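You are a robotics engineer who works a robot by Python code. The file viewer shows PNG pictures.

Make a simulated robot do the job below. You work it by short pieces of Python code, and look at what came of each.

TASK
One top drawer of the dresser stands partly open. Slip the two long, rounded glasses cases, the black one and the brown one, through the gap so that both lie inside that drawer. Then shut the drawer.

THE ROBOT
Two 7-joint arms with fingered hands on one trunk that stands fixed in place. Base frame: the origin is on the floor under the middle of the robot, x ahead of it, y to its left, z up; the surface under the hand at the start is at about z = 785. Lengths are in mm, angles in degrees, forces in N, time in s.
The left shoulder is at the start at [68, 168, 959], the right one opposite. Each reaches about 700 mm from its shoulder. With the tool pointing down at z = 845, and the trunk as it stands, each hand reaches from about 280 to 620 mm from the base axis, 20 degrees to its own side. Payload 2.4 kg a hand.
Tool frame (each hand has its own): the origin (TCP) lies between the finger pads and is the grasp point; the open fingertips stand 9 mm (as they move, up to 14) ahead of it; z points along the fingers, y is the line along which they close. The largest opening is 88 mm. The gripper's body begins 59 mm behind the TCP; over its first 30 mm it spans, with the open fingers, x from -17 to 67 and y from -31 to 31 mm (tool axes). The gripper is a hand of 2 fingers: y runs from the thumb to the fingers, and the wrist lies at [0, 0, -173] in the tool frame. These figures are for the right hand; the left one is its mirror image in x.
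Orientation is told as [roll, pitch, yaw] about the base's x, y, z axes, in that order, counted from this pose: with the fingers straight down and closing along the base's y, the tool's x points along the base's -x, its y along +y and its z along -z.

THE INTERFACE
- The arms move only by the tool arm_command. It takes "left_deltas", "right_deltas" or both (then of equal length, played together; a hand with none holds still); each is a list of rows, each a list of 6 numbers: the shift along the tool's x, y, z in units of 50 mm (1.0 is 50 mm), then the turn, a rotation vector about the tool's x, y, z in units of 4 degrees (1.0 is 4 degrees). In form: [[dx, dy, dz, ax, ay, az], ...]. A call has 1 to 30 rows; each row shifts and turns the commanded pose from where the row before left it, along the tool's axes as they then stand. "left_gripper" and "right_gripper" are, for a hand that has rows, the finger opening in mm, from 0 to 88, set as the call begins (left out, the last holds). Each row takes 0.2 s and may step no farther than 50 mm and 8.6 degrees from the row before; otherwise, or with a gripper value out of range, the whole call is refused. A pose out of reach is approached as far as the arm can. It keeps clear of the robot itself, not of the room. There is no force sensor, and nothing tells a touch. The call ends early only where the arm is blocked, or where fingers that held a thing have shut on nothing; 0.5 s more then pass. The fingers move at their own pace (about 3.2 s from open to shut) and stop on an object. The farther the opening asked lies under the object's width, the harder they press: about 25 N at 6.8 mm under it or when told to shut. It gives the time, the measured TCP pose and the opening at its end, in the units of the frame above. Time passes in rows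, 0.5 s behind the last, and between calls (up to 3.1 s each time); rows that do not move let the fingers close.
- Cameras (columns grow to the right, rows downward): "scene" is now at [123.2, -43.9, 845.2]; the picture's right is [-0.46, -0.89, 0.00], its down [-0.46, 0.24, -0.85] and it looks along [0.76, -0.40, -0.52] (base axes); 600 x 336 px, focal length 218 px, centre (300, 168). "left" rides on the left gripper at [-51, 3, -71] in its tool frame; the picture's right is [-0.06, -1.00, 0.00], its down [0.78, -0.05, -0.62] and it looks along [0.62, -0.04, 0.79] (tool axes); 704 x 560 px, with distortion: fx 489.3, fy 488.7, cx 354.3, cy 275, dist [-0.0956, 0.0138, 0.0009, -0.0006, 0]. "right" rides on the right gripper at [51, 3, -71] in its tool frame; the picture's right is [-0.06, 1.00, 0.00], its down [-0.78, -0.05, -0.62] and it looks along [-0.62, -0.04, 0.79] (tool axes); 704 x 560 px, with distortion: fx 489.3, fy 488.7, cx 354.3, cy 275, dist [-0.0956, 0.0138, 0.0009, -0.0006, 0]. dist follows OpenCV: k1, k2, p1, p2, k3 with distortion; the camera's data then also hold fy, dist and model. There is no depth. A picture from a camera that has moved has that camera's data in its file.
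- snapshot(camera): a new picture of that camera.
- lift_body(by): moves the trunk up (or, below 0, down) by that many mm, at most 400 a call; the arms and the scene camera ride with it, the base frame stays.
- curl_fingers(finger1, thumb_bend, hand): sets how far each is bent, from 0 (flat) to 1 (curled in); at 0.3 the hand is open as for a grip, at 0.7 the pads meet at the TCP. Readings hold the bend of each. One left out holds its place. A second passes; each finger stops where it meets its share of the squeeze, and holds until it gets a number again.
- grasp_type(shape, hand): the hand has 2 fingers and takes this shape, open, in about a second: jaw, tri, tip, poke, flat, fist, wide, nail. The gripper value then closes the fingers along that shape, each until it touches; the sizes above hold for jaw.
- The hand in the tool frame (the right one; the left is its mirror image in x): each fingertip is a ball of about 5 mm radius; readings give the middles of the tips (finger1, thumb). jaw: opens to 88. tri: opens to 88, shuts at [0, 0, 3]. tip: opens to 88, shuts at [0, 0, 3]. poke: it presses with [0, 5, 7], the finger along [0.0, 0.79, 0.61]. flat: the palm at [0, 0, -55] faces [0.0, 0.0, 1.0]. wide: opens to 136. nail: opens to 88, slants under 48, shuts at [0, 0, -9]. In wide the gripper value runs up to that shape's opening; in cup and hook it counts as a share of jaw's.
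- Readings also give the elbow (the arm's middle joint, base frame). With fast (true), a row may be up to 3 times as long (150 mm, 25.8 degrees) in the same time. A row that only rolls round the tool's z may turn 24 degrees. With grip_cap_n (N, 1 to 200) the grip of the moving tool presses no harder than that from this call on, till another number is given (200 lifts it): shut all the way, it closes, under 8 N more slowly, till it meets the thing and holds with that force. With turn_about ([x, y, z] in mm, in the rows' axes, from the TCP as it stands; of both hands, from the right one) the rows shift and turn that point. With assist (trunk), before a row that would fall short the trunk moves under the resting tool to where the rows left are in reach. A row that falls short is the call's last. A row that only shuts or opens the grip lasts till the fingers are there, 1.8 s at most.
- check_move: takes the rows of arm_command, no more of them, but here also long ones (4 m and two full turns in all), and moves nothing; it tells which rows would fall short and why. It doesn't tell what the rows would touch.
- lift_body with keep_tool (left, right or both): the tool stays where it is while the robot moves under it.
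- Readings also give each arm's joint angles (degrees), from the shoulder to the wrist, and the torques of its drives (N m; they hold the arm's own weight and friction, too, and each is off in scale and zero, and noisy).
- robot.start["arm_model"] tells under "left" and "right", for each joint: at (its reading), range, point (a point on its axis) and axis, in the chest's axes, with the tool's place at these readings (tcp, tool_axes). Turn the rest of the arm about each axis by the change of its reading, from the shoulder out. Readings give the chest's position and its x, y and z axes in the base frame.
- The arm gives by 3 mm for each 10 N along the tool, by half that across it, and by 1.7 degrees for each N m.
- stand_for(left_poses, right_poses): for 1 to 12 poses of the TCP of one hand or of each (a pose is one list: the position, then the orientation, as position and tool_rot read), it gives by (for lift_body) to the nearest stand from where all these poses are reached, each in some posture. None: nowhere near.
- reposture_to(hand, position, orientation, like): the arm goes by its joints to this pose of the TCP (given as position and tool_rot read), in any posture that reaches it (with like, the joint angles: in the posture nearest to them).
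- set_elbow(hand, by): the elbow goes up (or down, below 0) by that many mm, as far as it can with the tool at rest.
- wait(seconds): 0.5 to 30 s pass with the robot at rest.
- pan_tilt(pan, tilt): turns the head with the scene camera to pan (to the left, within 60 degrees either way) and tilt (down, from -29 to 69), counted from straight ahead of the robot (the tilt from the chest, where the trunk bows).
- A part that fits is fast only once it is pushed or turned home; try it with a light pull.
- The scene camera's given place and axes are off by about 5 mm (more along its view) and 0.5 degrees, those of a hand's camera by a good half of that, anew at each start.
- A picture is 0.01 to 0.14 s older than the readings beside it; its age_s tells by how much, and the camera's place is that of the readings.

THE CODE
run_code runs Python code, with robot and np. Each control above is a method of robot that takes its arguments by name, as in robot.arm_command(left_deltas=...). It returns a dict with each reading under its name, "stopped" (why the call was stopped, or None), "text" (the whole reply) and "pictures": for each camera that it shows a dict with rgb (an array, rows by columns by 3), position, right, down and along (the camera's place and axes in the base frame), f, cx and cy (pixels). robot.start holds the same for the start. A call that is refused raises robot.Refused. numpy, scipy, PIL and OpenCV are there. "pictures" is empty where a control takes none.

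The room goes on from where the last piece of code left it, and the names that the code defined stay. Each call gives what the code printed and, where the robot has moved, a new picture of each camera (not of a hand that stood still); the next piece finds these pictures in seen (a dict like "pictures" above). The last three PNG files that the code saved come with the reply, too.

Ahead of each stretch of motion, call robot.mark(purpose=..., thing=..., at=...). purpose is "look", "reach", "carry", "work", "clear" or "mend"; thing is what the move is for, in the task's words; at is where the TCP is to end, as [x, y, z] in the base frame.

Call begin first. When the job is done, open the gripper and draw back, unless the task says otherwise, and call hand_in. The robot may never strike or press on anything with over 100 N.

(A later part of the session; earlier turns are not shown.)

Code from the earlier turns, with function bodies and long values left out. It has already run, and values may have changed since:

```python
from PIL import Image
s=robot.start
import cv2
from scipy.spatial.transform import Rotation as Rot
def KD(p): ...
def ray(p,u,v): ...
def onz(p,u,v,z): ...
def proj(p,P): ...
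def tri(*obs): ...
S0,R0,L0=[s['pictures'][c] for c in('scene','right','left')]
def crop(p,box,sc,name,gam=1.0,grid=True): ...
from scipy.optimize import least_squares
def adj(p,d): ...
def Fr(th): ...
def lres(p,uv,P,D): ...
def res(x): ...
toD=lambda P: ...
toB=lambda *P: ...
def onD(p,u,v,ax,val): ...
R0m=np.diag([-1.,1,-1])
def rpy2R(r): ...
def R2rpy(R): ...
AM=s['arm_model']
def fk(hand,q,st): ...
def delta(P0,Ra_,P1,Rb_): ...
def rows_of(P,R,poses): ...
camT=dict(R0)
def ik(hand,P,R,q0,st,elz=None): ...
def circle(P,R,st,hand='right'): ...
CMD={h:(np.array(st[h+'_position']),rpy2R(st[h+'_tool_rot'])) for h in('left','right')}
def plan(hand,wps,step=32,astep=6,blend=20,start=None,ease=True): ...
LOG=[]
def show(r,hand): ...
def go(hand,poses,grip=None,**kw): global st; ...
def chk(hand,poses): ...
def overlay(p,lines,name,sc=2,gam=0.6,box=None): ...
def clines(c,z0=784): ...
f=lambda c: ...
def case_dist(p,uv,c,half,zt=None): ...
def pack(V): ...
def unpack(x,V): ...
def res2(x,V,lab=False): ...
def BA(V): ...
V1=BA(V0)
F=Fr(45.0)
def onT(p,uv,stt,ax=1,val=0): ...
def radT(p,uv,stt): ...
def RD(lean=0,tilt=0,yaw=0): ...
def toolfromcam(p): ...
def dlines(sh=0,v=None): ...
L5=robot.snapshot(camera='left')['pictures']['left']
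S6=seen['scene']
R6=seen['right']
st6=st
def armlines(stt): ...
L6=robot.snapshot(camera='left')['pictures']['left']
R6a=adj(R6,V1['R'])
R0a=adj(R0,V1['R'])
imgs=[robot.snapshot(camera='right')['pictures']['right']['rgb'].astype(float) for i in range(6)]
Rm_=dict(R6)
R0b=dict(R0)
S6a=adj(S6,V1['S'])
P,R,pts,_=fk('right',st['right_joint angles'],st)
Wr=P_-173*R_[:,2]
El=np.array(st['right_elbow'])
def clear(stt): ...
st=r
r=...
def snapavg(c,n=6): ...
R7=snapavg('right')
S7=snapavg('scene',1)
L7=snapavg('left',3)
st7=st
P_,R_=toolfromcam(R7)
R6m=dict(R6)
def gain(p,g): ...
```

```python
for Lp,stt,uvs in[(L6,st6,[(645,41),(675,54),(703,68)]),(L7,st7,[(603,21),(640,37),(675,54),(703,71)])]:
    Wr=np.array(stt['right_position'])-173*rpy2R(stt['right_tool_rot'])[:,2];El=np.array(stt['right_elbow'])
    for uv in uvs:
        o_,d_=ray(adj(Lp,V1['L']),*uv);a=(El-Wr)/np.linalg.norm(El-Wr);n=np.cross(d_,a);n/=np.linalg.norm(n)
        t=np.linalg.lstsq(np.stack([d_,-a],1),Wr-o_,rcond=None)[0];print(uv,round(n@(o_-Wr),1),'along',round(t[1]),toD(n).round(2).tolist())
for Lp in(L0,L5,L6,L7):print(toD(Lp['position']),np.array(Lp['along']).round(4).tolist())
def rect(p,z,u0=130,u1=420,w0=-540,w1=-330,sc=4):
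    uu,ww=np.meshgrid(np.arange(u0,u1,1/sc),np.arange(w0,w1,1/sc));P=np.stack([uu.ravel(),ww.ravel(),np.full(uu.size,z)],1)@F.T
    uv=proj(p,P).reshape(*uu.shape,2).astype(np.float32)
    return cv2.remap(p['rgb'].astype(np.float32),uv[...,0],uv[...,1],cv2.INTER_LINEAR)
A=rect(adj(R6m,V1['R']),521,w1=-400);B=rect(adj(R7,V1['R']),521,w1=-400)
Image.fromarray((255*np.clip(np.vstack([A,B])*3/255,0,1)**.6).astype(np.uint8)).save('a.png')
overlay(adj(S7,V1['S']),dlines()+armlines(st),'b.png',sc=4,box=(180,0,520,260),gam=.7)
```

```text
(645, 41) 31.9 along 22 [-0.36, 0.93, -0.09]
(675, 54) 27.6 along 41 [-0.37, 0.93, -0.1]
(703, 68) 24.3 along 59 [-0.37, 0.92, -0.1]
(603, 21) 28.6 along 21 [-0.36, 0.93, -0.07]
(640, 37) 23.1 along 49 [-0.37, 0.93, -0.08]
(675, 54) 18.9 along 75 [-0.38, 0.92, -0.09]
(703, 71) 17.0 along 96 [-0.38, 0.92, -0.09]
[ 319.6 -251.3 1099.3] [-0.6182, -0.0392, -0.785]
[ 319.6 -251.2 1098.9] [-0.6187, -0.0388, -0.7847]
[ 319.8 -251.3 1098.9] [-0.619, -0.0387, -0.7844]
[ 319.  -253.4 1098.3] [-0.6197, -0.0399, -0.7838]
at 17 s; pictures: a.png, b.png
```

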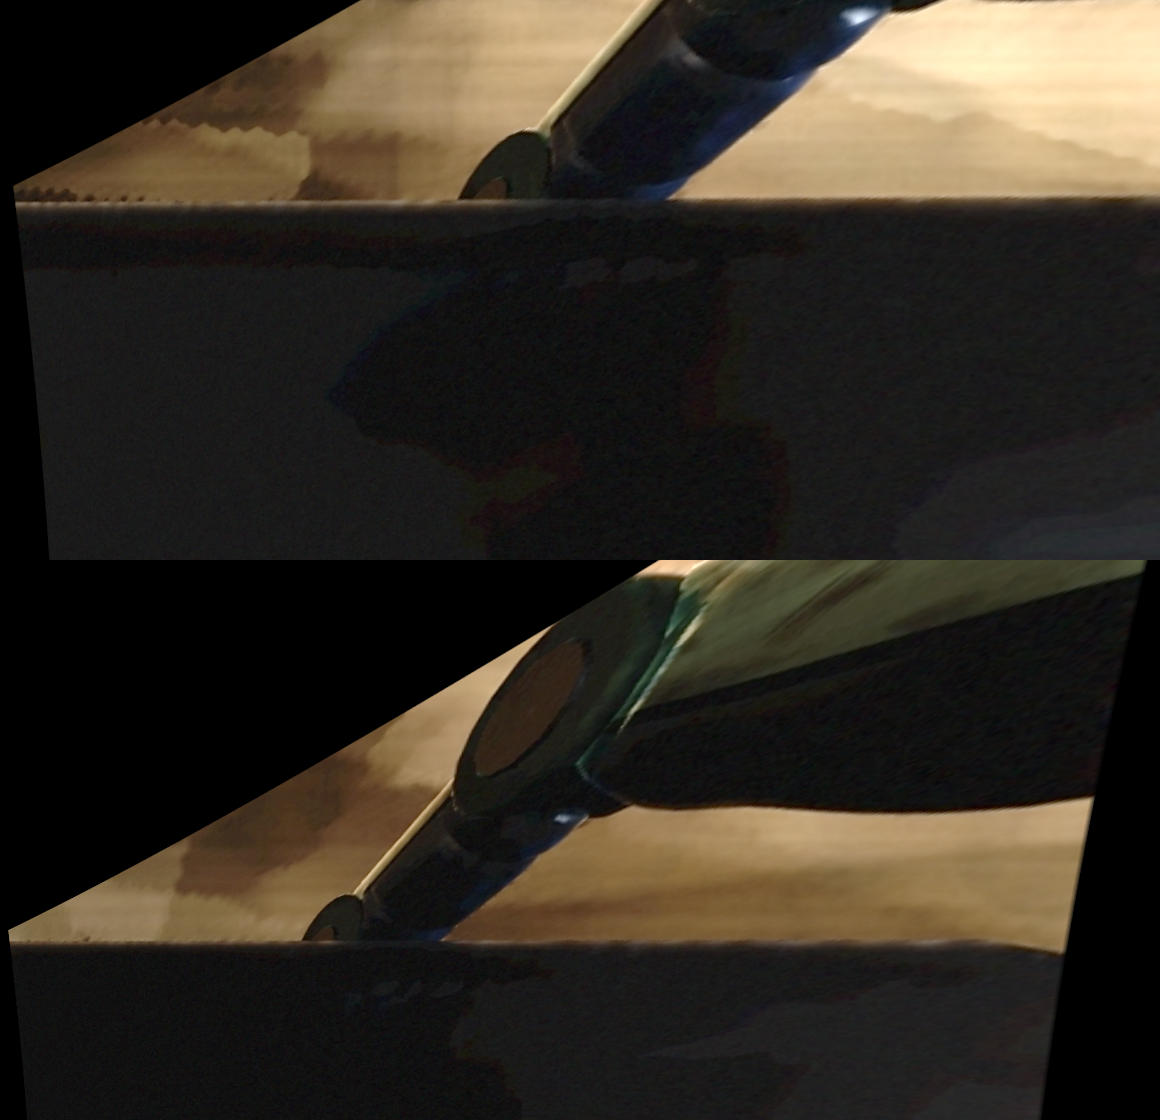

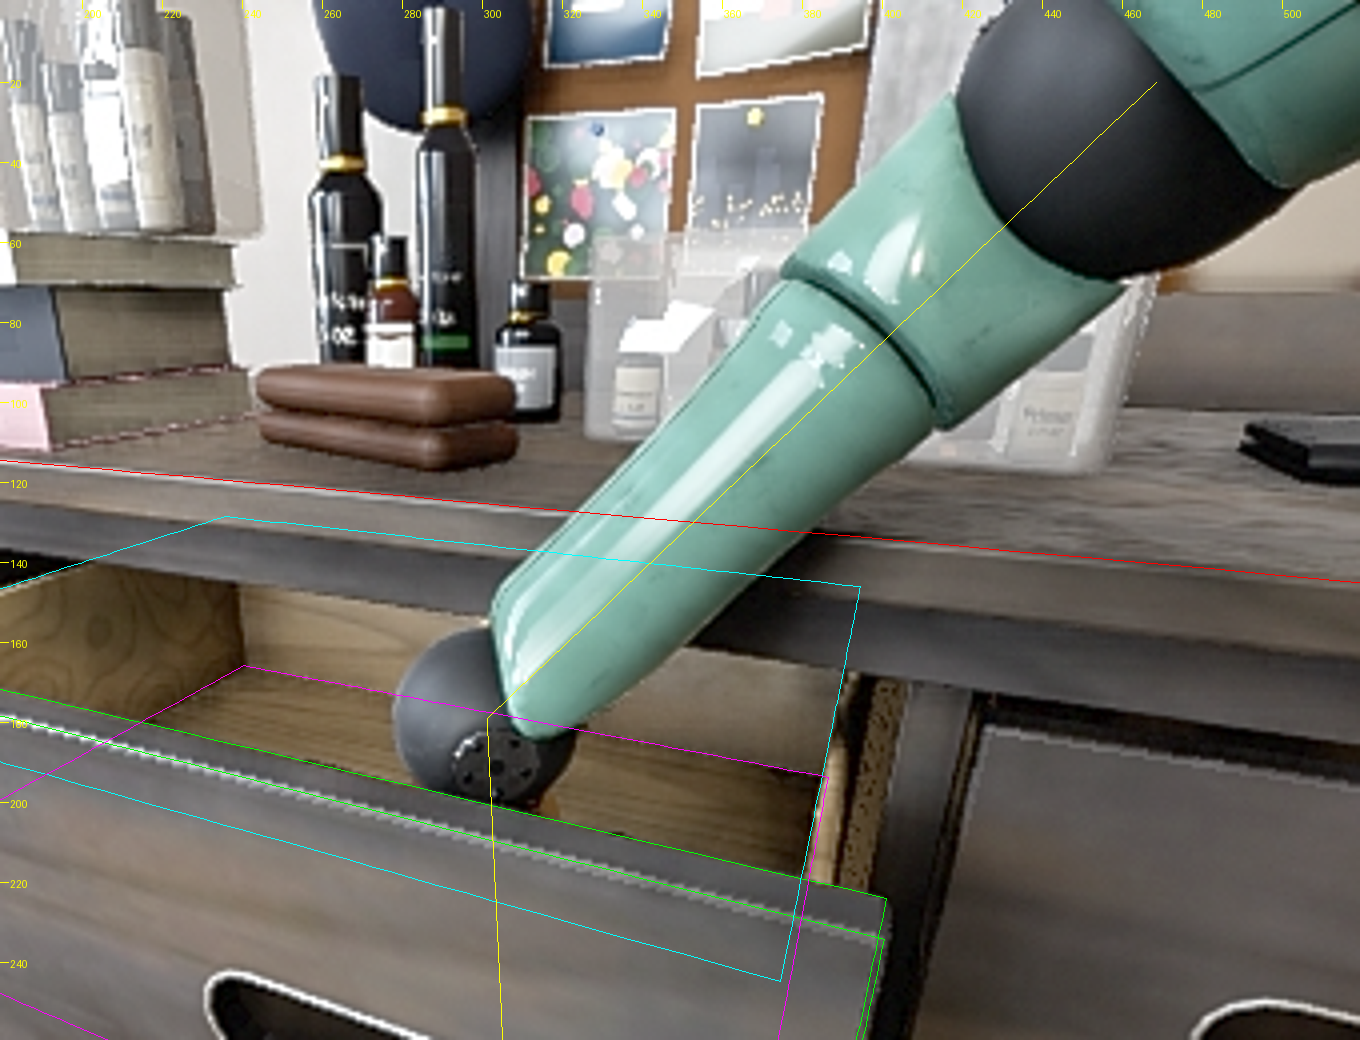

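```python
def fclear(q,stt,sh=0):
    P,R,pts,axs=fk('right',q,stt);a=(pts[4]-pts[5]);a/=np.linalg.norm(a)
    ts=np.linspace(0,250,101);L=np.array([toD(pts[5]+a*t) for t in ts]);rad=np.interp(ts,[0,30,110,170,250],[35,32,30,36,42])
    dt=np.hypot(np.maximum(L[:,1]+429,0),np.maximum(np.maximum(L[:,2]-786,762-L[:,2]),0))-rad
    df=np.sqrt(np.maximum(np.maximum(-320+sh-L[:,1],L[:,1]+303-sh),0)**2+np.maximum(L[:,2]-717,0)**2+np.maximum(45-L[:,0],0)**2)-rad
    return round(dt.min(),1),round(df.min(),1)
for x_ in(st6,st7):
    print(fclear(x_['right_joint angles'],x_),toD(fk('right',x_['right_joint angles'],x_)[0]))
q=np.array(st7['right_joint angles'])
for P,R in[(toB(180,-380,548),RD(4.5)),(toB(184,-383,539),RD(5))]:
  for ez in(890,905,920,935,945,955,962):
    q_,e=ik('right',P,R,q,s,ez);print(ez,q_,round(e,1),toD(fk('right',q_,s)[2][3]),fclear(q_,s))
```

```text
(np.float64(15.4), np.float64(40.3)) [ 176.8 -382.1  602.5]
(np.float64(5.9), np.float64(8.3)) [ 178.2 -377.   550.7]
890 [  88.    32.5 -125.4   92.3   68.1  -51.1  -62. ] 0.0 [   2.3 -419.   890. ] (np.float64(-3.1), np.float64(11.6))
905 [  92.6   29.3 -133.    92.3   71.3  -45.9  -59.4] 0.0 [  17.6 -417.8  905. ] (np.float64(1.6), np.float64(11.6))
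920 [  96.9   25.2 -140.7   92.3   74.7  -40.3  -56.9] 0.0 [  35.  -413.8  920. ] (np.float64(5.6), np.float64(11.6))
935 [ 100.3   21.4 -147.    92.6   77.8  -35.3  -54.8] 1.6 [  50.4 -408.4  933.1] (np.float64(9.7), np.float64(11.7))
945 [ 101.2   21.8 -147.    93.7   77.9  -35.6  -54.7] 6.5 [  49.2 -409.4  937.2] (np.float64(10.7), np.float64(12.4))
955 [ 102.1   22.1 -147.    94.7   78.1  -35.9  -54.7] 11.4 [  48.2 -410.3  941.3] (np.float64(11.8), np.float64(13.6))
962 [ 102.7   22.3 -147.    95.4   78.3  -36.2  -54.6] 14.8 [  47.4 -410.9  944.1] (np.float64(12.7), np.float64(14.7))
890 [  88.6   29.7 -128.7   89.3   69.5  -48.1  -61.6] 0.0 [  14.  -415.4  890. ] (np.float64(-4.4), np.float64(13.0))
905 [  93.1   26.1 -136.6   89.3   73.1  -42.7  -59. ] 0.0 [  30.5 -412.9  905. ] (np.float64(0.8), np.float64(13.0))
920 [  97.2   21.5 -144.8   89.3   77.2  -36.4  -56.4] 0.0 [  49.8 -407.   920. ] (np.float64(6.0), np.float64(13.0))
935 [  99.3   20.5 -147.    90.5   78.3  -35.   -55.5] 5.5 [  53.9 -406.1  928.5] (np.float64(8.3), np.float64(12.9))
945 [ 100.2   20.9 -147.    91.6   78.4  -35.3  -55.3] 10.4 [  52.7 -407.2  932.7] (np.float64(9.2), np.float64(13.0))
955 [ 101.1   21.2 -147.    92.7   78.5  -35.6  -55.2] 15.3 [  51.6 -408.2  936.8] (np.float64(10.3), np.float64(13.6))
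962 [ 101.7   21.4 -147.    93.4   78.6  -35.9  -55.1] 18.7 [  50.9 -408.8  939.6] (np.float64(11.0), np.float64(14.3))
at 17 s; pictures: none, as the robot has not moved
```

```python
cT=adj(camT,V1['R'])
for uv,xx in[((689,380),8),((689,380),7),((0,420),9)]:
    o_,d_=ray(cT,*uv);print(o_+d_*(xx-o_[0])/d_[0])
def swivel(q,stt):
    _,_,pts,_=fk('right',q,stt);n=pts[5]-pts[1];n/=np.linalg.norm(n);up=np.array([0,0,1.])-n*n[2];up/=np.linalg.norm(up);sd=np.cross(n,up);e=pts[3]-pts[1];return np.degrees(np.arctan2(e@sd,e@up))
print([round(swivel(x_['right_joint angles'],x_)) for x_ in [s]+LOG])
def iks(P,R,q0,stt,sw):
    lo,hi=np.array(AM['right']['range']).T
    def f(q):
        p,Rr,pts,_=fk('right',q,stt)
        return list(p-P)+list(300*Rot.from_matrix(Rr@R.T).as_rotvec())+[(swivel(q,stt)-sw)*.05]
    o=least_squares(f,np.clip(q0,lo+.1,hi-.1),bounds=(lo,hi));return o.x,np.linalg.norm(o.fun[:6])
for u,w,ln_ in[(178,-386,4.5),(180,-380,4.5),(190,-379,5),(200,-379,5),(200,-380,5.5),(205,-381,6),(210,-380,5)]:
    o_=[]
    for sw in(45,55,65):
        q_,e=iks(toB(u,w,539),RD(ln_),q,s,sw);o_.append(tuple(map(float,fclear(q_,s))))
    print(u,w,ln_,o_)
for u,tl in[(365,20),(375,20),(375,23),(380,23)]:
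    q_,e=iks(toB(u,-383,539),RD(3,tl),q,s,60);print(u,tl,q_,round(e,1),fclear(q_,s))
```

```text
[  8.   42.1 -36.5]
[  7.   42.9 -35.8]
[  9.  -43.7 -38.5]
[83, 99, 92, 92, 69, 65, 57]
178 -386 4.5 [(1.9, 17.5), (-3.5, 17.5), (-9.6, 17.5)]
180 -380 4.5 [(6.1, 11.5), (-0.1, 11.5), (-6.7, 11.5)]
190 -379 5 [(9.2, 9.0), (2.5, 9.0), (-4.3, 9.0)]
200 -379 5 [(10.7, 9.0), (4.0, 9.0), (-2.9, 9.0)]
200 -380 5.5 [(11.0, 8.4), (4.2, 8.4), (-2.7, 8.4)]
205 -381 6 [(12.1, 7.9), (5.3, 7.9), (-1.7, 7.9)]
210 -380 5 [(11.7, 10.0), (5.1, 10.0), (-1.7, 10.0)]
365 20 [  82.2    3.2 -127.3   44.6  100.5  -30.   -89.8] 0.0 (np.float64(26.2), np.float64(19.5))
375 20 [  80.8    0.1 -127.3   38.1  106.1  -31.3  -95.7] 0.0 (np.float64(31.4), np.float64(19.5))
375 23 [  81.3    2.2 -127.3   42.2  102.6  -27.1  -92.2] 0.0 (np.float64(28.4), np.float64(19.7))
380 23 [  80.6    0.6 -127.3   38.9  105.8  -27.7  -95.6] 0.0 (np.float64(31.2), np.float64(19.7))
at 17 s; pictures: none, as the robot has not moved
```

```python
robot.mark(purpose="mend",thing="black glasses case",at=[float(v) for v in toB(192,-379,539).round()])
r=robot.set_elbow(hand='right',by=22);st=r;show(r,'right');print(fclear(r['right_joint angles'],r),swivel(r['right_joint angles'],r))
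def sync(hand='right'): CMD[hand]=(np.array(st[hand+'_position']),rpy2R(st[hand+'_tool_rot']))
sync()
if r['stopped'] is None:
    robot.mark(purpose="carry",thing="black glasses case",at=[float(v) for v in toB(192,-379,539).round()])
    r=go('right',[(toB(188,-378.5,545),RD(4.5)),(toB(192,-378.5,539),RD(4.5))]);print(fclear(r['right_joint angles'],r),swivel(r['right_joint angles'],r))
```

```text
t 17.4 stopped None pos [395.4, -142.1, 547.9] D [ 179.1 -380.1  547.9] rot [-4.6, 0.2, 45.4] err [-3.4  5.   6.9]
 grip 51.2 [[-0.5, 31.2, 2.3], [0.5, -32.8, 3.9]] elbowD [  40.4 -409.8  927.7] chest [52.3, -0.4, 964.0]
 q [98.6, 24.2, -143.3, 93.8, 74.3, -38.7, -54.7] tau [9.32, -0.36, 2.73, -0.1, -0.01, -0.13, 0.03]
(np.float64(9.4), np.float64(9.2)) 46.658157312493735
t 18.2 stopped None pos [403.6, -131.3, 540.5] D [ 192.5 -378.2  540.5] rot [-4.4, 0.2, 44.8] err [0.2 0.6 1.5]
 grip 51.2 [[-0.5, 31.2, 2.3], [0.5, -32.8, 3.9]] elbowD [  41.8 -411.2  910.2] chest [53.9, 0.2, 960.7]
 q [95.2, 23.8, -138.8, 89.9, 75.4, -41.4, -57.5] tau [9.12, -0.55, 2.77, 1.03, 0.21, 0.16, 0.01]
 !! right joints allow a turn about the tool's z of [240.0, -110.0]
(np.float64(6.3), np.float64(8.0)) 51.02839363201785
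at 18 s; pictures: scene, right
```

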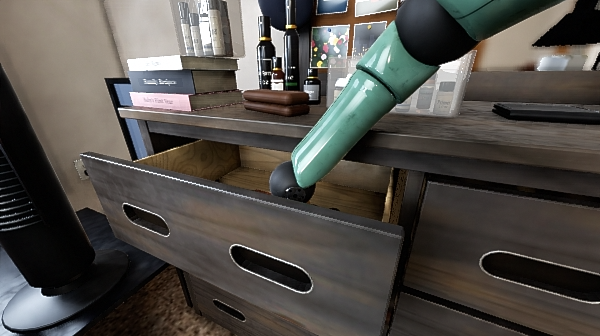

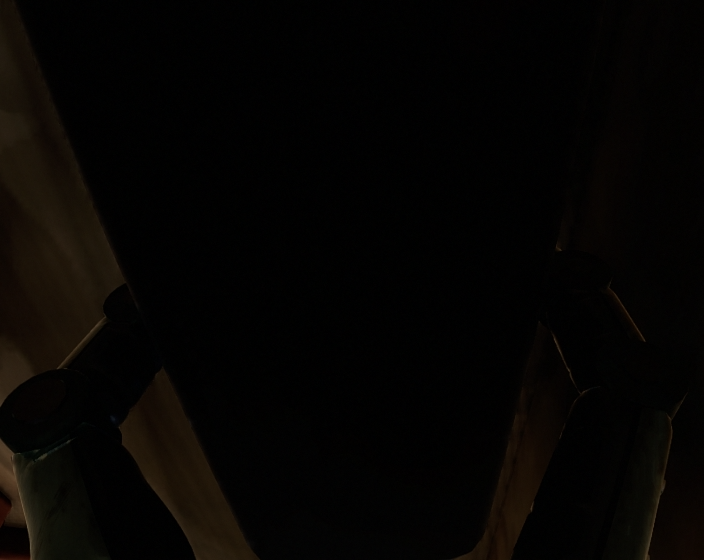

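```python
robot.mark(purpose="clear",thing="black glasses case",at=[float(v) for v in toB(200,-369,825).round()])
ps=[CMD['right']]+plan('right',[(toB(192,-379,580),RD(4.5)),(toB(192,-380,650),RD(4)),(toB(192,-376,700),RD(3.3)),(toB(192,-370,740),RD(3)),(toB(200,-369,825),RD(2,4))],step=32,blend=8)
r=go('right',ps,grip=68)
```

```text
t 21.7 stopped None pos [403.2, -119.2, 824.9] D [ 200.8 -369.4  824.9] rot [-1.8, -3.8, 45.2] err [ 0.9  0.3 -0.1]
 grip 68.0 [[-0.7, 39.3, 3.1], [0.7, -39.8, 2.9]] elbowD [ -54.6 -430.3 1027.3] chest [52.3, -0.2, 962.0]
 q [122.6, 45.2, -107.5, 115.4, 99.5, -79.1, -67.6] tau [7.86, -1.99, 3.71, -0.46, -0.11, 0.02, 0.05]
 !! right joints allow a turn about the tool's z of [250.0, -100.0]
at 22 s; pictures: scene, right
```

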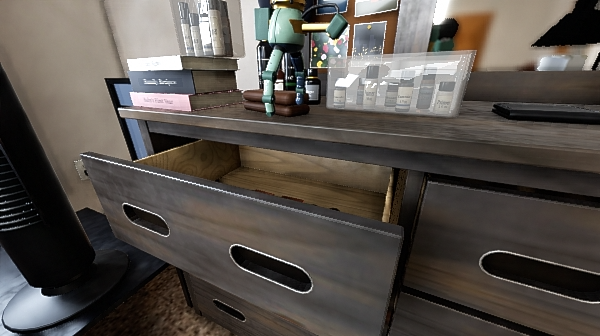

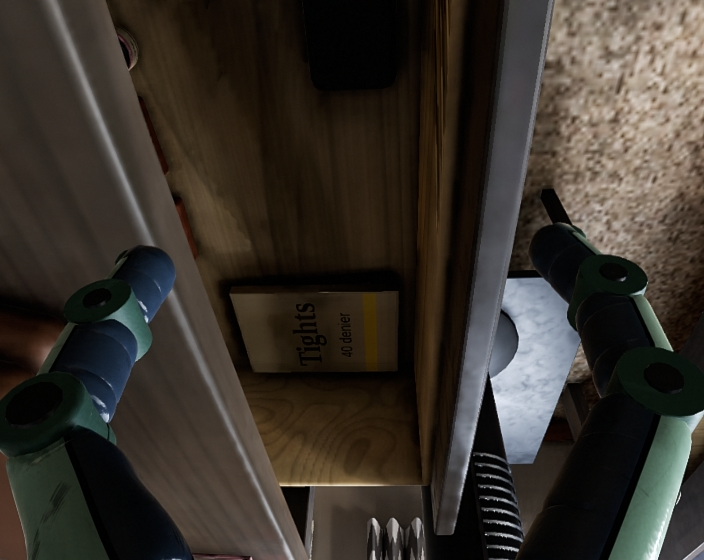

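```python
R9=snapavg('right',4);R9a=adj(R9,V1['R']);st9=st
overlay(R9a,dlines(),'a.png',gam=.5)
print('black end',onD(R9a,312,70,2,553),onD(R9a,352,89,2,556),onD(R9a,396,70,2,553))
print('packet',toD(tri((R9a,398.5,291),(R0a,628.5,147))[0]),toD(tri((R9a,397.5,371),(R0a,670.5,205))[0]),toD(tri((R9a,230,293),(R6a,195.5,557.5))[0]),onD(R9a,300,277,2,521),onD(R9a,398,272,2,521))
Rb=rpy2R([0,-20,24.6])
pb=np.array([587.4,-146.3,803])
seq=[(pb+[0,0,70]-15*Fr(24.6)[:,0],Rb),(pb,Rb),(pb+[0,0,35],Rb),(toB(345,-368,830),RD(2,20)),(toB(368,-380,680),RD(2,20)),(toB(368,-383,539),RD(2,20))]
chk('right',seq)
q=np.array(st['right_joint angles'])
for P,R in seq:
    q,e=iks(P,R,q,s,62);print(q,round(e,1),fclear(q,s))
```

```text
black end [ 253.5 -406.7  553. ] [ 267.4 -380.   556. ] [ 256.8 -349.1  553. ]
packet [ 491.9 -348.1  527.6] [ 625.  -350.7  529.7] [ 469.2 -515.9  546.4] [ 473.8 -448.6  521. ] [ 471.6 -347.8  521. ]
every row is in reach
right fingertips at the last pose, as now bent (base frame): [[504.0, 18.0, 535.0], [560.0, -38.0, 538.0]]
[ 128.    30.  -123.1   69.5  116.1  -62.1  -83.2] 0.0 (np.float64(214.6), np.float64(327.5))
[ 118.    27.9 -122.1   66.1  111.5  -55.4  -82.8] 0.0 (np.float64(144.6), np.float64(270.9))
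[ 122.    27.6 -122.    65.2  114.3  -59.2  -84. ] 0.0 (np.float64(179.6), np.float64(299.9))
[ 125.    22.1 -117.7   89.4  105.4  -54.6  -73.4] 0.0 (np.float64(182.0), np.float64(243.7))
[ 104.    14.4 -122.2   74.    94.5  -41.8  -74.7] 0.0 (np.float64(43.6), np.float64(101.8))
[  81.1    2.7 -125.2   41.9  102.9  -31.3  -93.9] 0.0 (np.float64(26.3), np.float64(22.4))
at 22 s; pictures: scene, a.png
```

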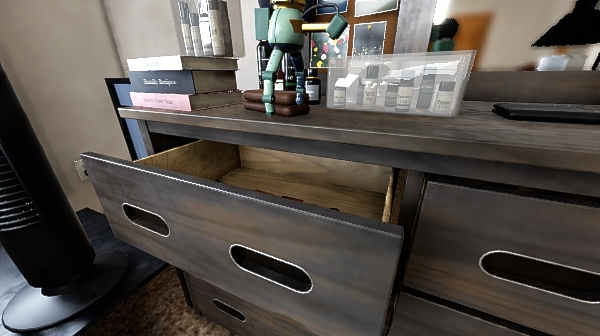

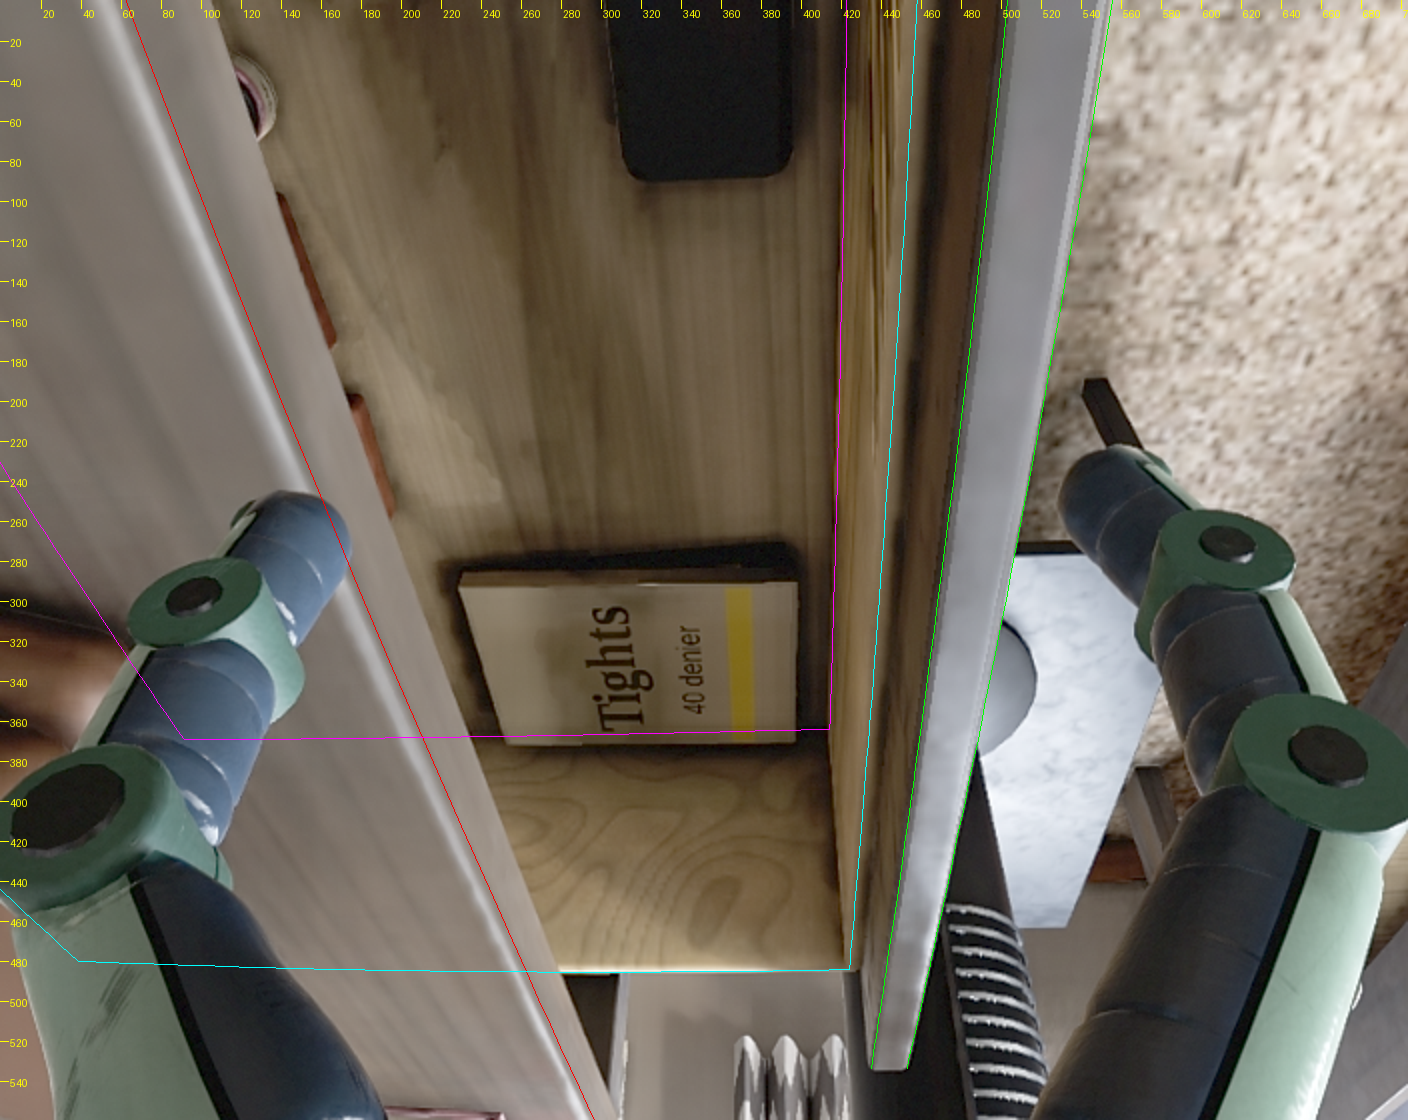

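```python
robot.mark(purpose="reach",thing="brown glasses case",at=[588,-146,802])
ax=Fr(24.6)[:,0]
ps=plan('right',[(toB(228,-410,875),RD(1,10,-6)),(pb+[0,0,70]-18*ax,Rb)],step=30,blend=15);print(len(ps))
r=go('right',ps,grip=82)
```

```text
9
t 24.2 stopped None pos [570.3, -153.4, 873.0] D [ 294.8 -511.7  873. ] rot [0.0, -20.1, 24.7] err [-0.7  0.4 -0. ]
 grip 79.7 [[-0.4, 47.1, 3.6], [-0.4, -47.6, 3.0]] elbowD [  -3.  -423.3 1027.9] chest [52.6, -0.2, 962.3]
 q [119.0, 35.2, -103.8, 72.4, 100.7, -71.5, -78.5] tau [10.52, -0.95, 3.82, -0.48, -0.04, 0.06, 0.07]
 !! right joints allow a turn about the tool's z of [260.0, -90.0]
at 24 s; pictures: scene, right
```

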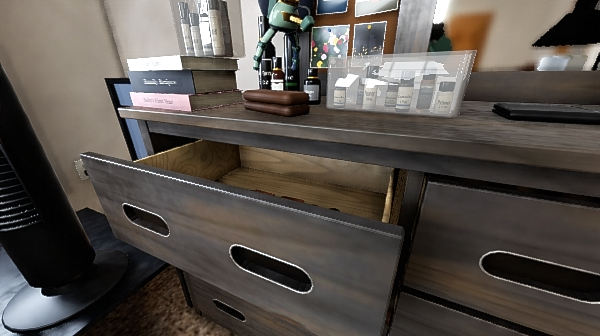

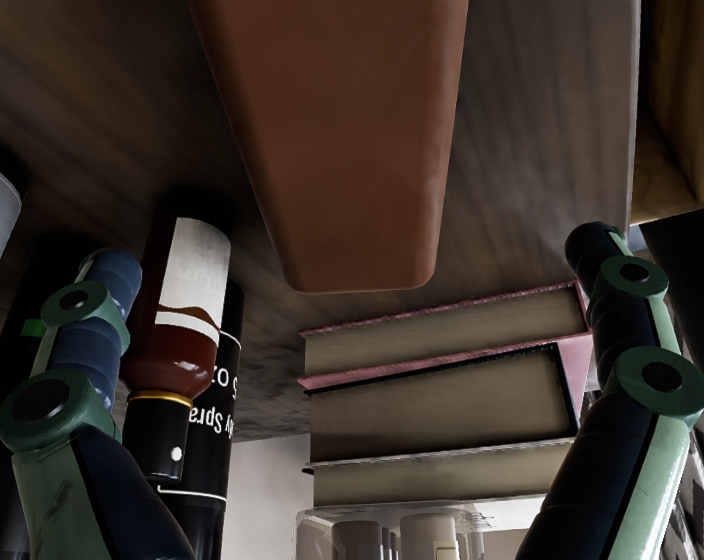

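```python
R10=snapavg('right',2);R10a=adj(R10,V1['R']);print(toolfromcam(R10)[0])
overlay(R10a,dlines()[:1]+clines(V1['br'],786),'a.png',gam=.6)
```

```text
[ 571.2 -152.5  872.3]
at 24 s; pictures: a.png
```

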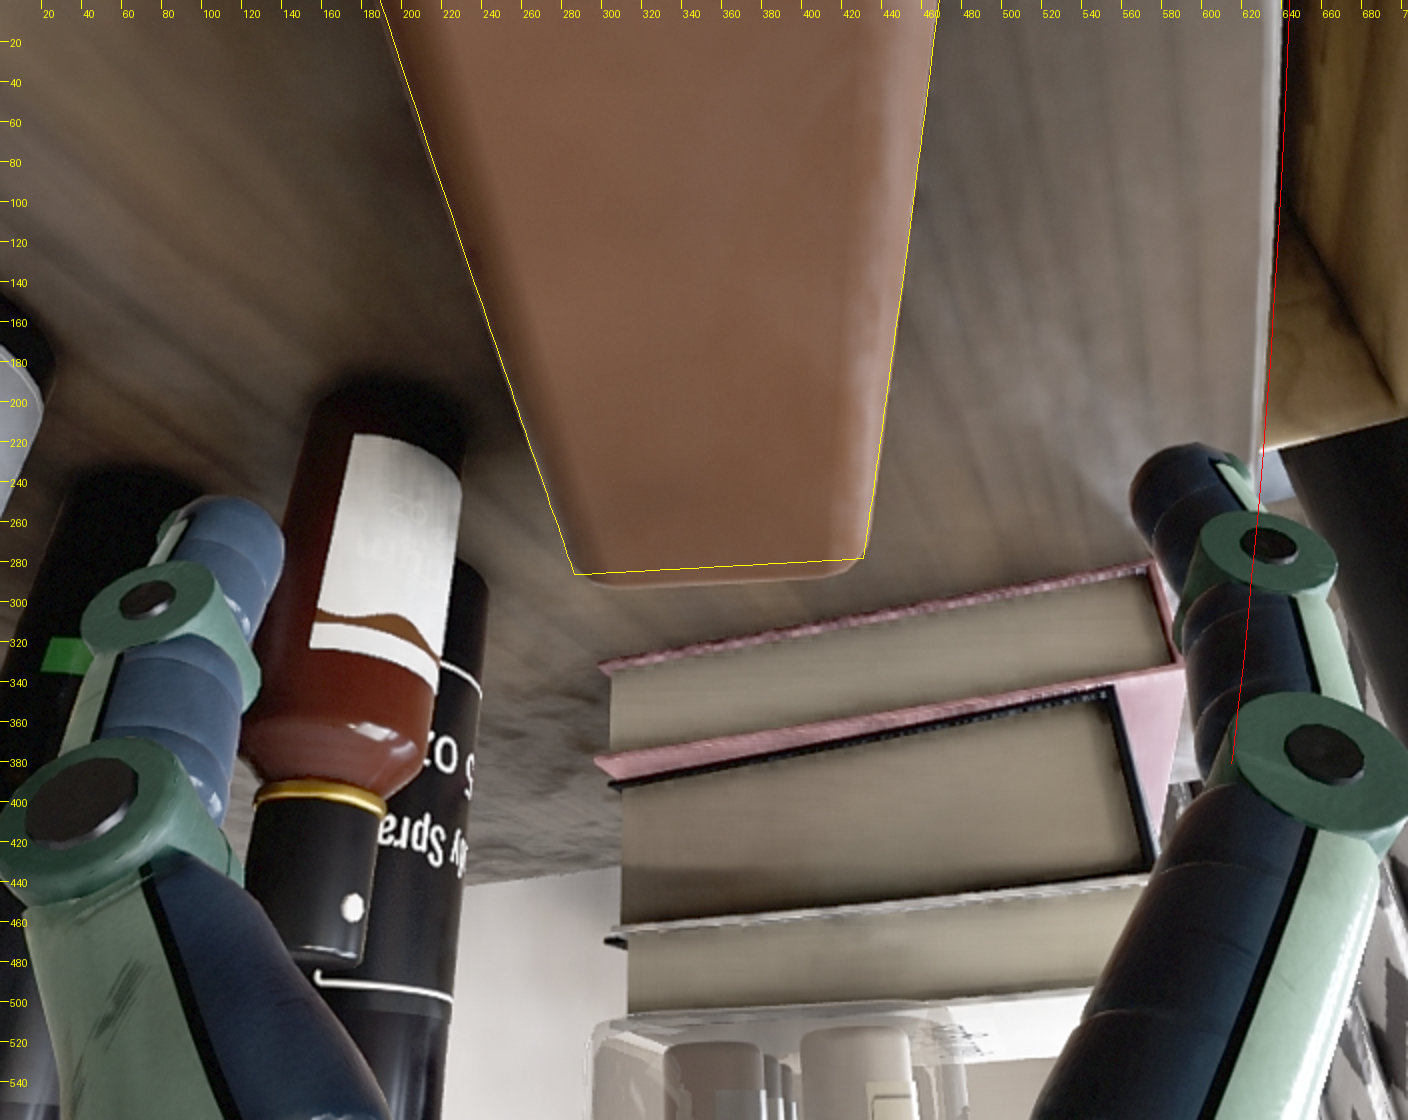

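```python
lat=Fr(24.6)[:,1]
pg=np.array([587.4,-146.3,802.])-1.2*lat+1.0*ax
r=go('right',plan('right',[(pg,Rb)],step=22))
if r['stopped'] is None: r=go('right',[CMD['right']],grip=0)
```

```text
t 25.8 stopped None pos [589.4, -146.8, 801.1] D [ 313.  -520.6  801.1] rot [-0.1, -20.1, 24.7] err [ 0.6  0.2 -0.9]
 grip 79.7 [[-0.4, 47.1, 3.6], [-0.4, -47.6, 3.0]] elbowD [  14.7 -421.3  987.9] chest [52.7, -0.2, 962.3]
 q [109.5, 31.9, -104.0, 67.1, 96.7, -64.1, -79.9] tau [10.41, -1.25, 3.85, -0.74, -0.02, 0.08, 0.02]
 !! right joints allow a turn about the tool's z of [260.0, -90.0]
t 27.9 stopped None pos [589.2, -146.4, 800.9] D [ 313.1 -520.1  800.9] rot [0.0, -20.0, 24.7] err [ 0.4  0.6 -1.1]
 grip 49.1 [[0.1, 28.0, 2.9], [0.1, -35.9, 2.9]] elbowD [  14.7 -421.3  987.9] chest [52.7, -0.2, 962.3]
 q [109.5, 31.9, -104.0, 67.2, 96.7, -64.1, -79.9] tau [10.97, -0.8, 3.76, -0.26, -0.05, 0.05, 0.03]
 !! right joints allow a turn about the tool's z of [260.0, -90.0]
at 28 s; pictures: scene, right
```

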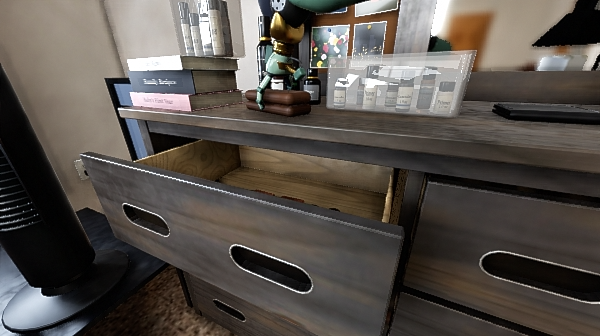

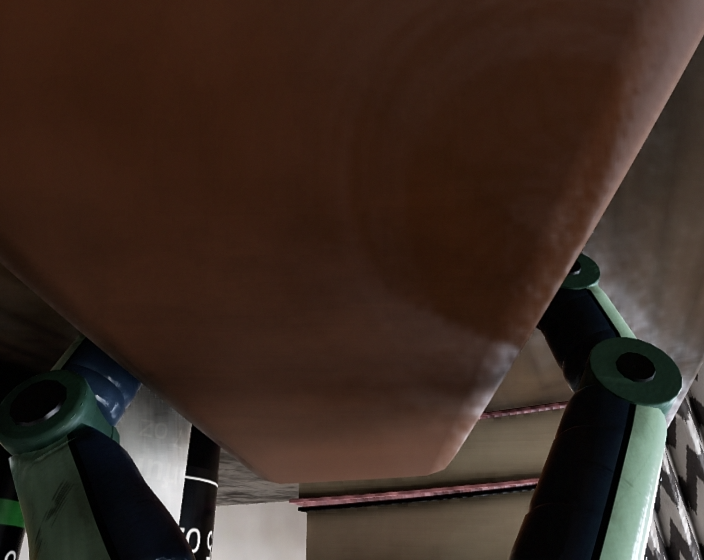

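```python
R11=seen['right']
robot.mark(purpose="carry",thing="brown glasses case",at=[float(v) for v in toB(365,-383,538).round()])
ps=plan('right',[(pg+[0,0,36],Rb),(toB(345,-405,838),RD(1.5,20,-4)),(toB(358,-369,825),RD(2,20)),(toB(360,-368,790),RD(2,20))],step=28,blend=12);print(len(ps))
r=go('right',ps)
```

```text
11
t 31.1 stopped None pos [513.7, -6.4, 789.5] D [ 358.7 -367.8  789.5] rot [-1.8, -20.0, 45.7] err [-1.1 -0.7 -0.5]
 grip 48.9 [[0.2, 29.5, 3.4], [0.1, -35.9, 2.9]] elbowD [  54.3 -404.5  997.9] chest [52.8, 0.1, 962.4]
 q [111.0, 23.1, -105.3, 87.1, 91.3, -60.5, -70.5] tau [10.68, -0.02, 4.1, -0.26, -0.11, 0.1, 0.07]
 !! right joints allow a turn about the tool's z of [240.0, -100.0]
at 31 s; pictures: scene, right
```

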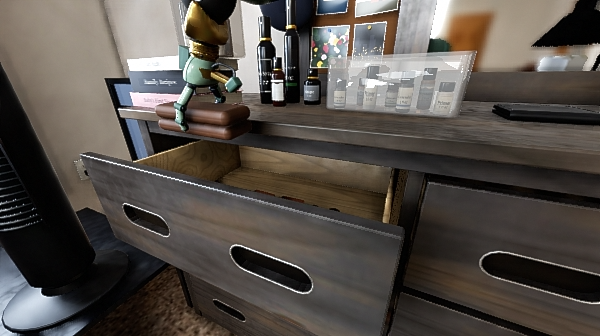

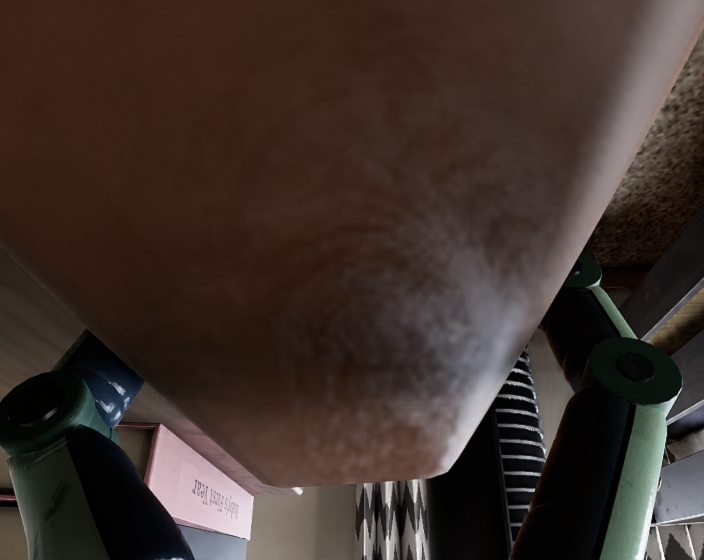

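```python
ps=plan('right',[(toB(361,-370,740),RD(2,20)),(toB(362,-376,700),RD(2,20)),(toB(363,-381,650),RD(2,20)),(toB(365,-382,537),RD(2,20))],step=24,blend=8)
q=np.array(st['right_joint angles']);print(swivel(q,st),len(ps));mins=[]
for sw in(55,70,85):
    qq=q;cl=[]
    for P,R in ps[3:]:
        qq,e=iks(P,R,qq,s,sw);cl.append(fclear(qq,s))
    mins.append(np.min(cl,0));print(sw,mins[-1])
if np.min(mins)>12:
    r=go('right',ps);print(fclear(r['right_joint angles'],r),swivel(r['right_joint angles'],r))
```

```text
75.4335895258938 13
55 [18.3 21.3]
70 [16.  21.3]
85 [13.5 21.3]
t 34.0 stopped None pos [527.1, -12.3, 536.9] D [ 364.  -381.4  536.9] rot [-1.8, -20.2, 45.6] err [-1.1 -0.3 -0.1]
 grip 48.9 [[0.2, 29.5, 3.4], [0.1, -35.9, 2.9]] elbowD [  94.5 -345.5  837.3] chest [52.8, 0.3, 961.9]
 q [76.9, 7.7, -110.0, 47.0, 84.1, -36.8, -89.0] tau [8.1, -1.32, 2.13, 0.06, 0.0, -0.25, -0.01]
 !! right joints allow a turn about the tool's z of [260.0, -80.0]
(np.float64(19.2), np.float64(20.5)) 77.819170553521
at 34 s; pictures: scene, right
```

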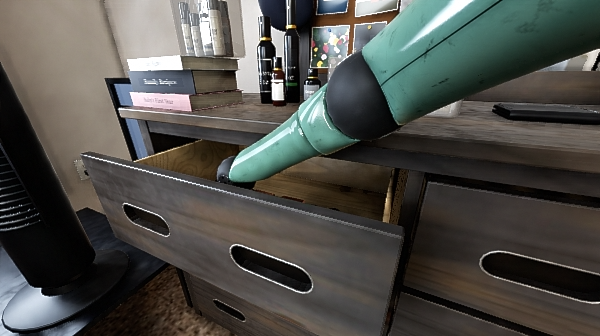

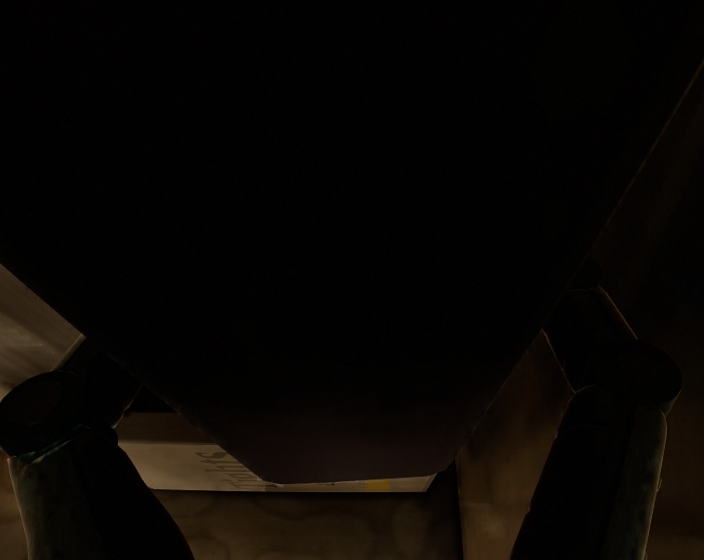

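```python
robot.mark(purpose="clear",thing="brown glasses case",at=[float(v) for v in toB(335,-369,755).round()])
ps=[CMD['right']]+plan('right',[(toB(362,-383,580),RD(2,20)),(toB(350,-381,650),RD(2,20)),(toB(343,-376,700),RD(3,20)),(toB(335,-369,755),RD(6,20))],step=32,blend=8)
r=go('right',ps,grip=70)
```

```text
t 37.0 stopped None pos [498.2, -24.5, 757.1] D [ 335.  -369.6  757.1] rot [-6.1, -20.0, 47.1] err [ 0.4 -0.5  2.1]
 grip 69.5 [[0.4, 40.1, 2.7], [-0.4, -41.4, 3.1]] elbowD [  40.  -411.4  995.1] chest [53.1, -0.0, 961.5]
 q [111.2, 25.8, -111.6, 95.3, 82.8, -56.2, -62.9] tau [9.99, -0.52, 4.18, -0.6, 0.0, 0.04, 0.01]
 !! right joints allow a turn about the tool's z of [240.0, -110.0]
at 37 s; pictures: scene, right
```

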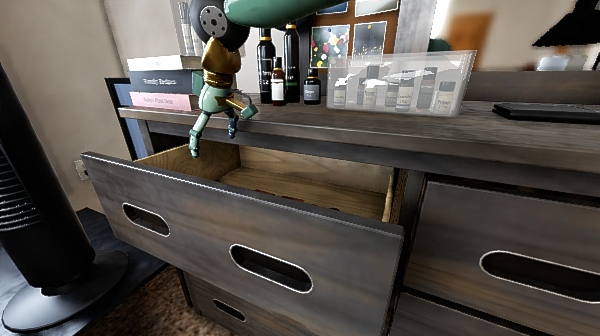

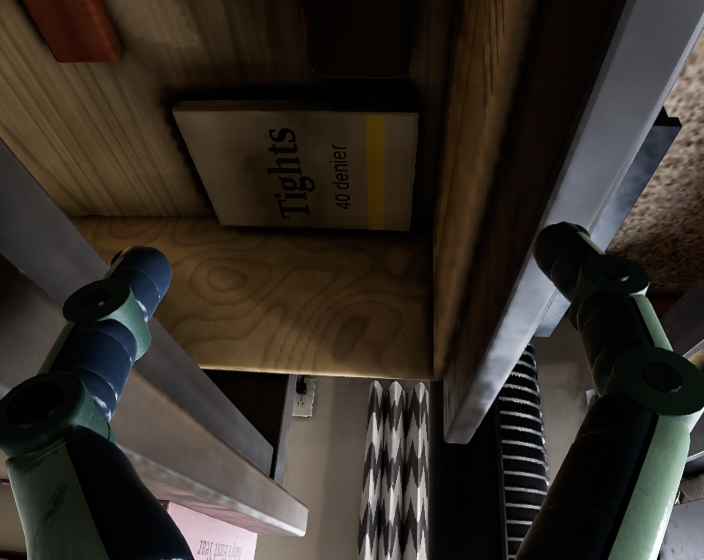

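```python
R12=snapavg('right',4);R12a=adj(R12,V1['R']);overlay(R12a,dlines(),'a.png',gam=.45)
print('brown end',onD(R12a,307,60,2,553),onD(R12a,360,77,2,558),onD(R12a,412,60,2,553))
S12=seen['scene'];S12a=adj(S12,V1['S'])
print('handles',[onD(S12a,*uv,1,-303) for uv in[(122,206),(171,232),(230,250),(313,285)]])
print('closed drawer',onD(S12a,428,181,2,716.6),onD(S12a,597,208,2,716.6),'rail',onD(R12a,272,478,0,642),onD(R12a,284,485,0,690))
def RP(lean,yaw): return F@Fr(yaw)@Rot.from_euler('x',-lean,degrees=True).as_matrix()@R0m
Rp=RP(65,22);print(toD(Rp[:,2]).round(2).tolist(),R2rpy(Rp))
ps1=plan('right',[(toB(335,-325,765),RD(25,20)),(toB(335,-278,745),RD(48,20,5)),(toB(335,-274,695),Rp),(toB(335,-282,675),Rp)],step=26,astep=6.5,blend=10)
ps2=plan('right',[(toB(335,-428,675),Rp)],step=16,start=ps1[-1]);print(len(ps1),len(ps2))
chk('right',ps1+ps2[::2]+[ps2[-1]])
q=np.array(st['right_joint angles'])
for P,R in (ps1+ps2)[::2]:
    q,e=iks(P,R,q,s,75);pts=fk('right',q,s)[2];print(toD(P),q,round(e,1),'wrist',toD(pts[5]),'elb',toD(pts[3]),tuple(map(float,fclear(q,s,min(0,toD(P)[1]-10+303)))))
```

```text
brown end [ 427.9 -414.6  553. ] [ 436.5 -383.5  558. ] [ 428.6 -353.2  553. ]
handles [array([ 556.6, -303. ,  613.3]), array([ 415.5, -303. ,  594.6]), array([ 275.3, -303. ,  607.1]), array([ 135.7, -303. ,  601.9])]
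closed drawer [  15.4 -441.7  716.6] [-153.9 -442.   716.6] rail [ 642.  -448.2  751.2] [ 690.  -448.3  749.4]
[0.34, -0.84, -0.42] [-65.   0.  67.]
13 12
every row is in reach
right fingertips at the last pose, as now bent (base frame): [[526.0, -60.0, 637.0], [558.0, -74.0, 711.0]]
[ 335.  -364.2  756.1] [ 107.9   25.4 -108.    95.4   77.6  -60.   -61.2] 0.0 wrist [ 275.8 -341.5  917.1] elb [  43.6 -412.2  981.5] (122.6, 167.7)
[ 335.  -340.4  761.5] [ 108.1   21.  -107.6  101.9   65.5  -69.1  -49.8] 0.0 wrist [ 275.8 -289.2  915.8] elb [  62.1 -402.5  983.3] (147.0, 173.0)
[ 335.  -313.6  760.1] [ 106.4   14.1 -108.3  106.4   54.2  -81.1  -41.7] 0.0 wrist [ 273.6 -232.1  899.9] elb [  89.7 -385.3  976. ] (146.5, 169.5)
[ 335.  -288.9  749.6] [ 102.9    6.5 -111.2  107.7   44.   -92.2  -38. ] 0.0 wrist [ 268.2 -183.   869. ] elb [ 117.4 -362.6  958.6] (135.8, 156.4)
[ 335.  -276.6  727.8] [  97.7   -0.9 -115.8  103.1   36.5 -101.4  -39.3] 0.0 wrist [ 269.7 -149.7  825.6] elb [ 139.5 -336.2  932. ] (120.0, 135.9)
[ 335.  -275.3  696.2] [  90.8   -7.  -121.5   93.8   30.  -107.   -43.6] 0.0 wrist [ 275.6 -131.7  772.3] elb [ 151.6 -309.9  898.4] (106.8, 104.9)
[ 335. -282.  675.] [  87.6   -7.4 -123.7   89.7   27.2 -105.3  -44.1] 0.0 wrist [ 276.2 -136.6  748.2] elb [ 149.3 -306.1  883.2] (98.0, 87.5)
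[ 335.  -296.6  675. ] [  87.7   -4.9 -123.2   89.9   25.5 -103.9  -45.4] 0.0 wrist [ 276.2 -151.2  748.2] elb [ 143.  -315.7  883.2] (90.3, 83.4)
[ 335.  -325.8  675. ] [  87.8   -0.2 -122.1   90.    22.5 -100.7  -48.1] 0.0 wrist [ 276.2 -180.4  748.2] elb [ 129.7 -333.2  883.2] (77.2, 86.1)
[ 335. -355.  675.] [  87.7    4.1 -120.8   89.3   19.7  -97.1  -50.8] 0.0 wrist [ 276.2 -209.6  748.2] elb [ 116.1 -348.3  883.1] (67.2, 89.8)
[ 335.  -384.2  675. ] [  87.5    8.  -119.5   87.8   17.3  -93.   -53.5] 0.0 wrist [ 276.2 -238.8  748.2] elb [ 102.9 -360.9  882.8] (58.7, 94.5)
[ 335.  -413.4  675. ] [  87.2   11.5 -118.1   85.6   15.3  -88.5  -56.2] 0.0 wrist [ 276.2 -268.   748.2] elb [  90.6 -371.   882.3] (50.1, 100.4)
[ 335. -428.  675.] [  87.    13.  -117.3   84.2   14.4  -86.1  -57.4] 0.0 wrist [ 276.2 -282.6  748.2] elb [  85.  -375.3  881.9] (45.6, 103.9)
at 37 s; pictures: scene, a.png
```

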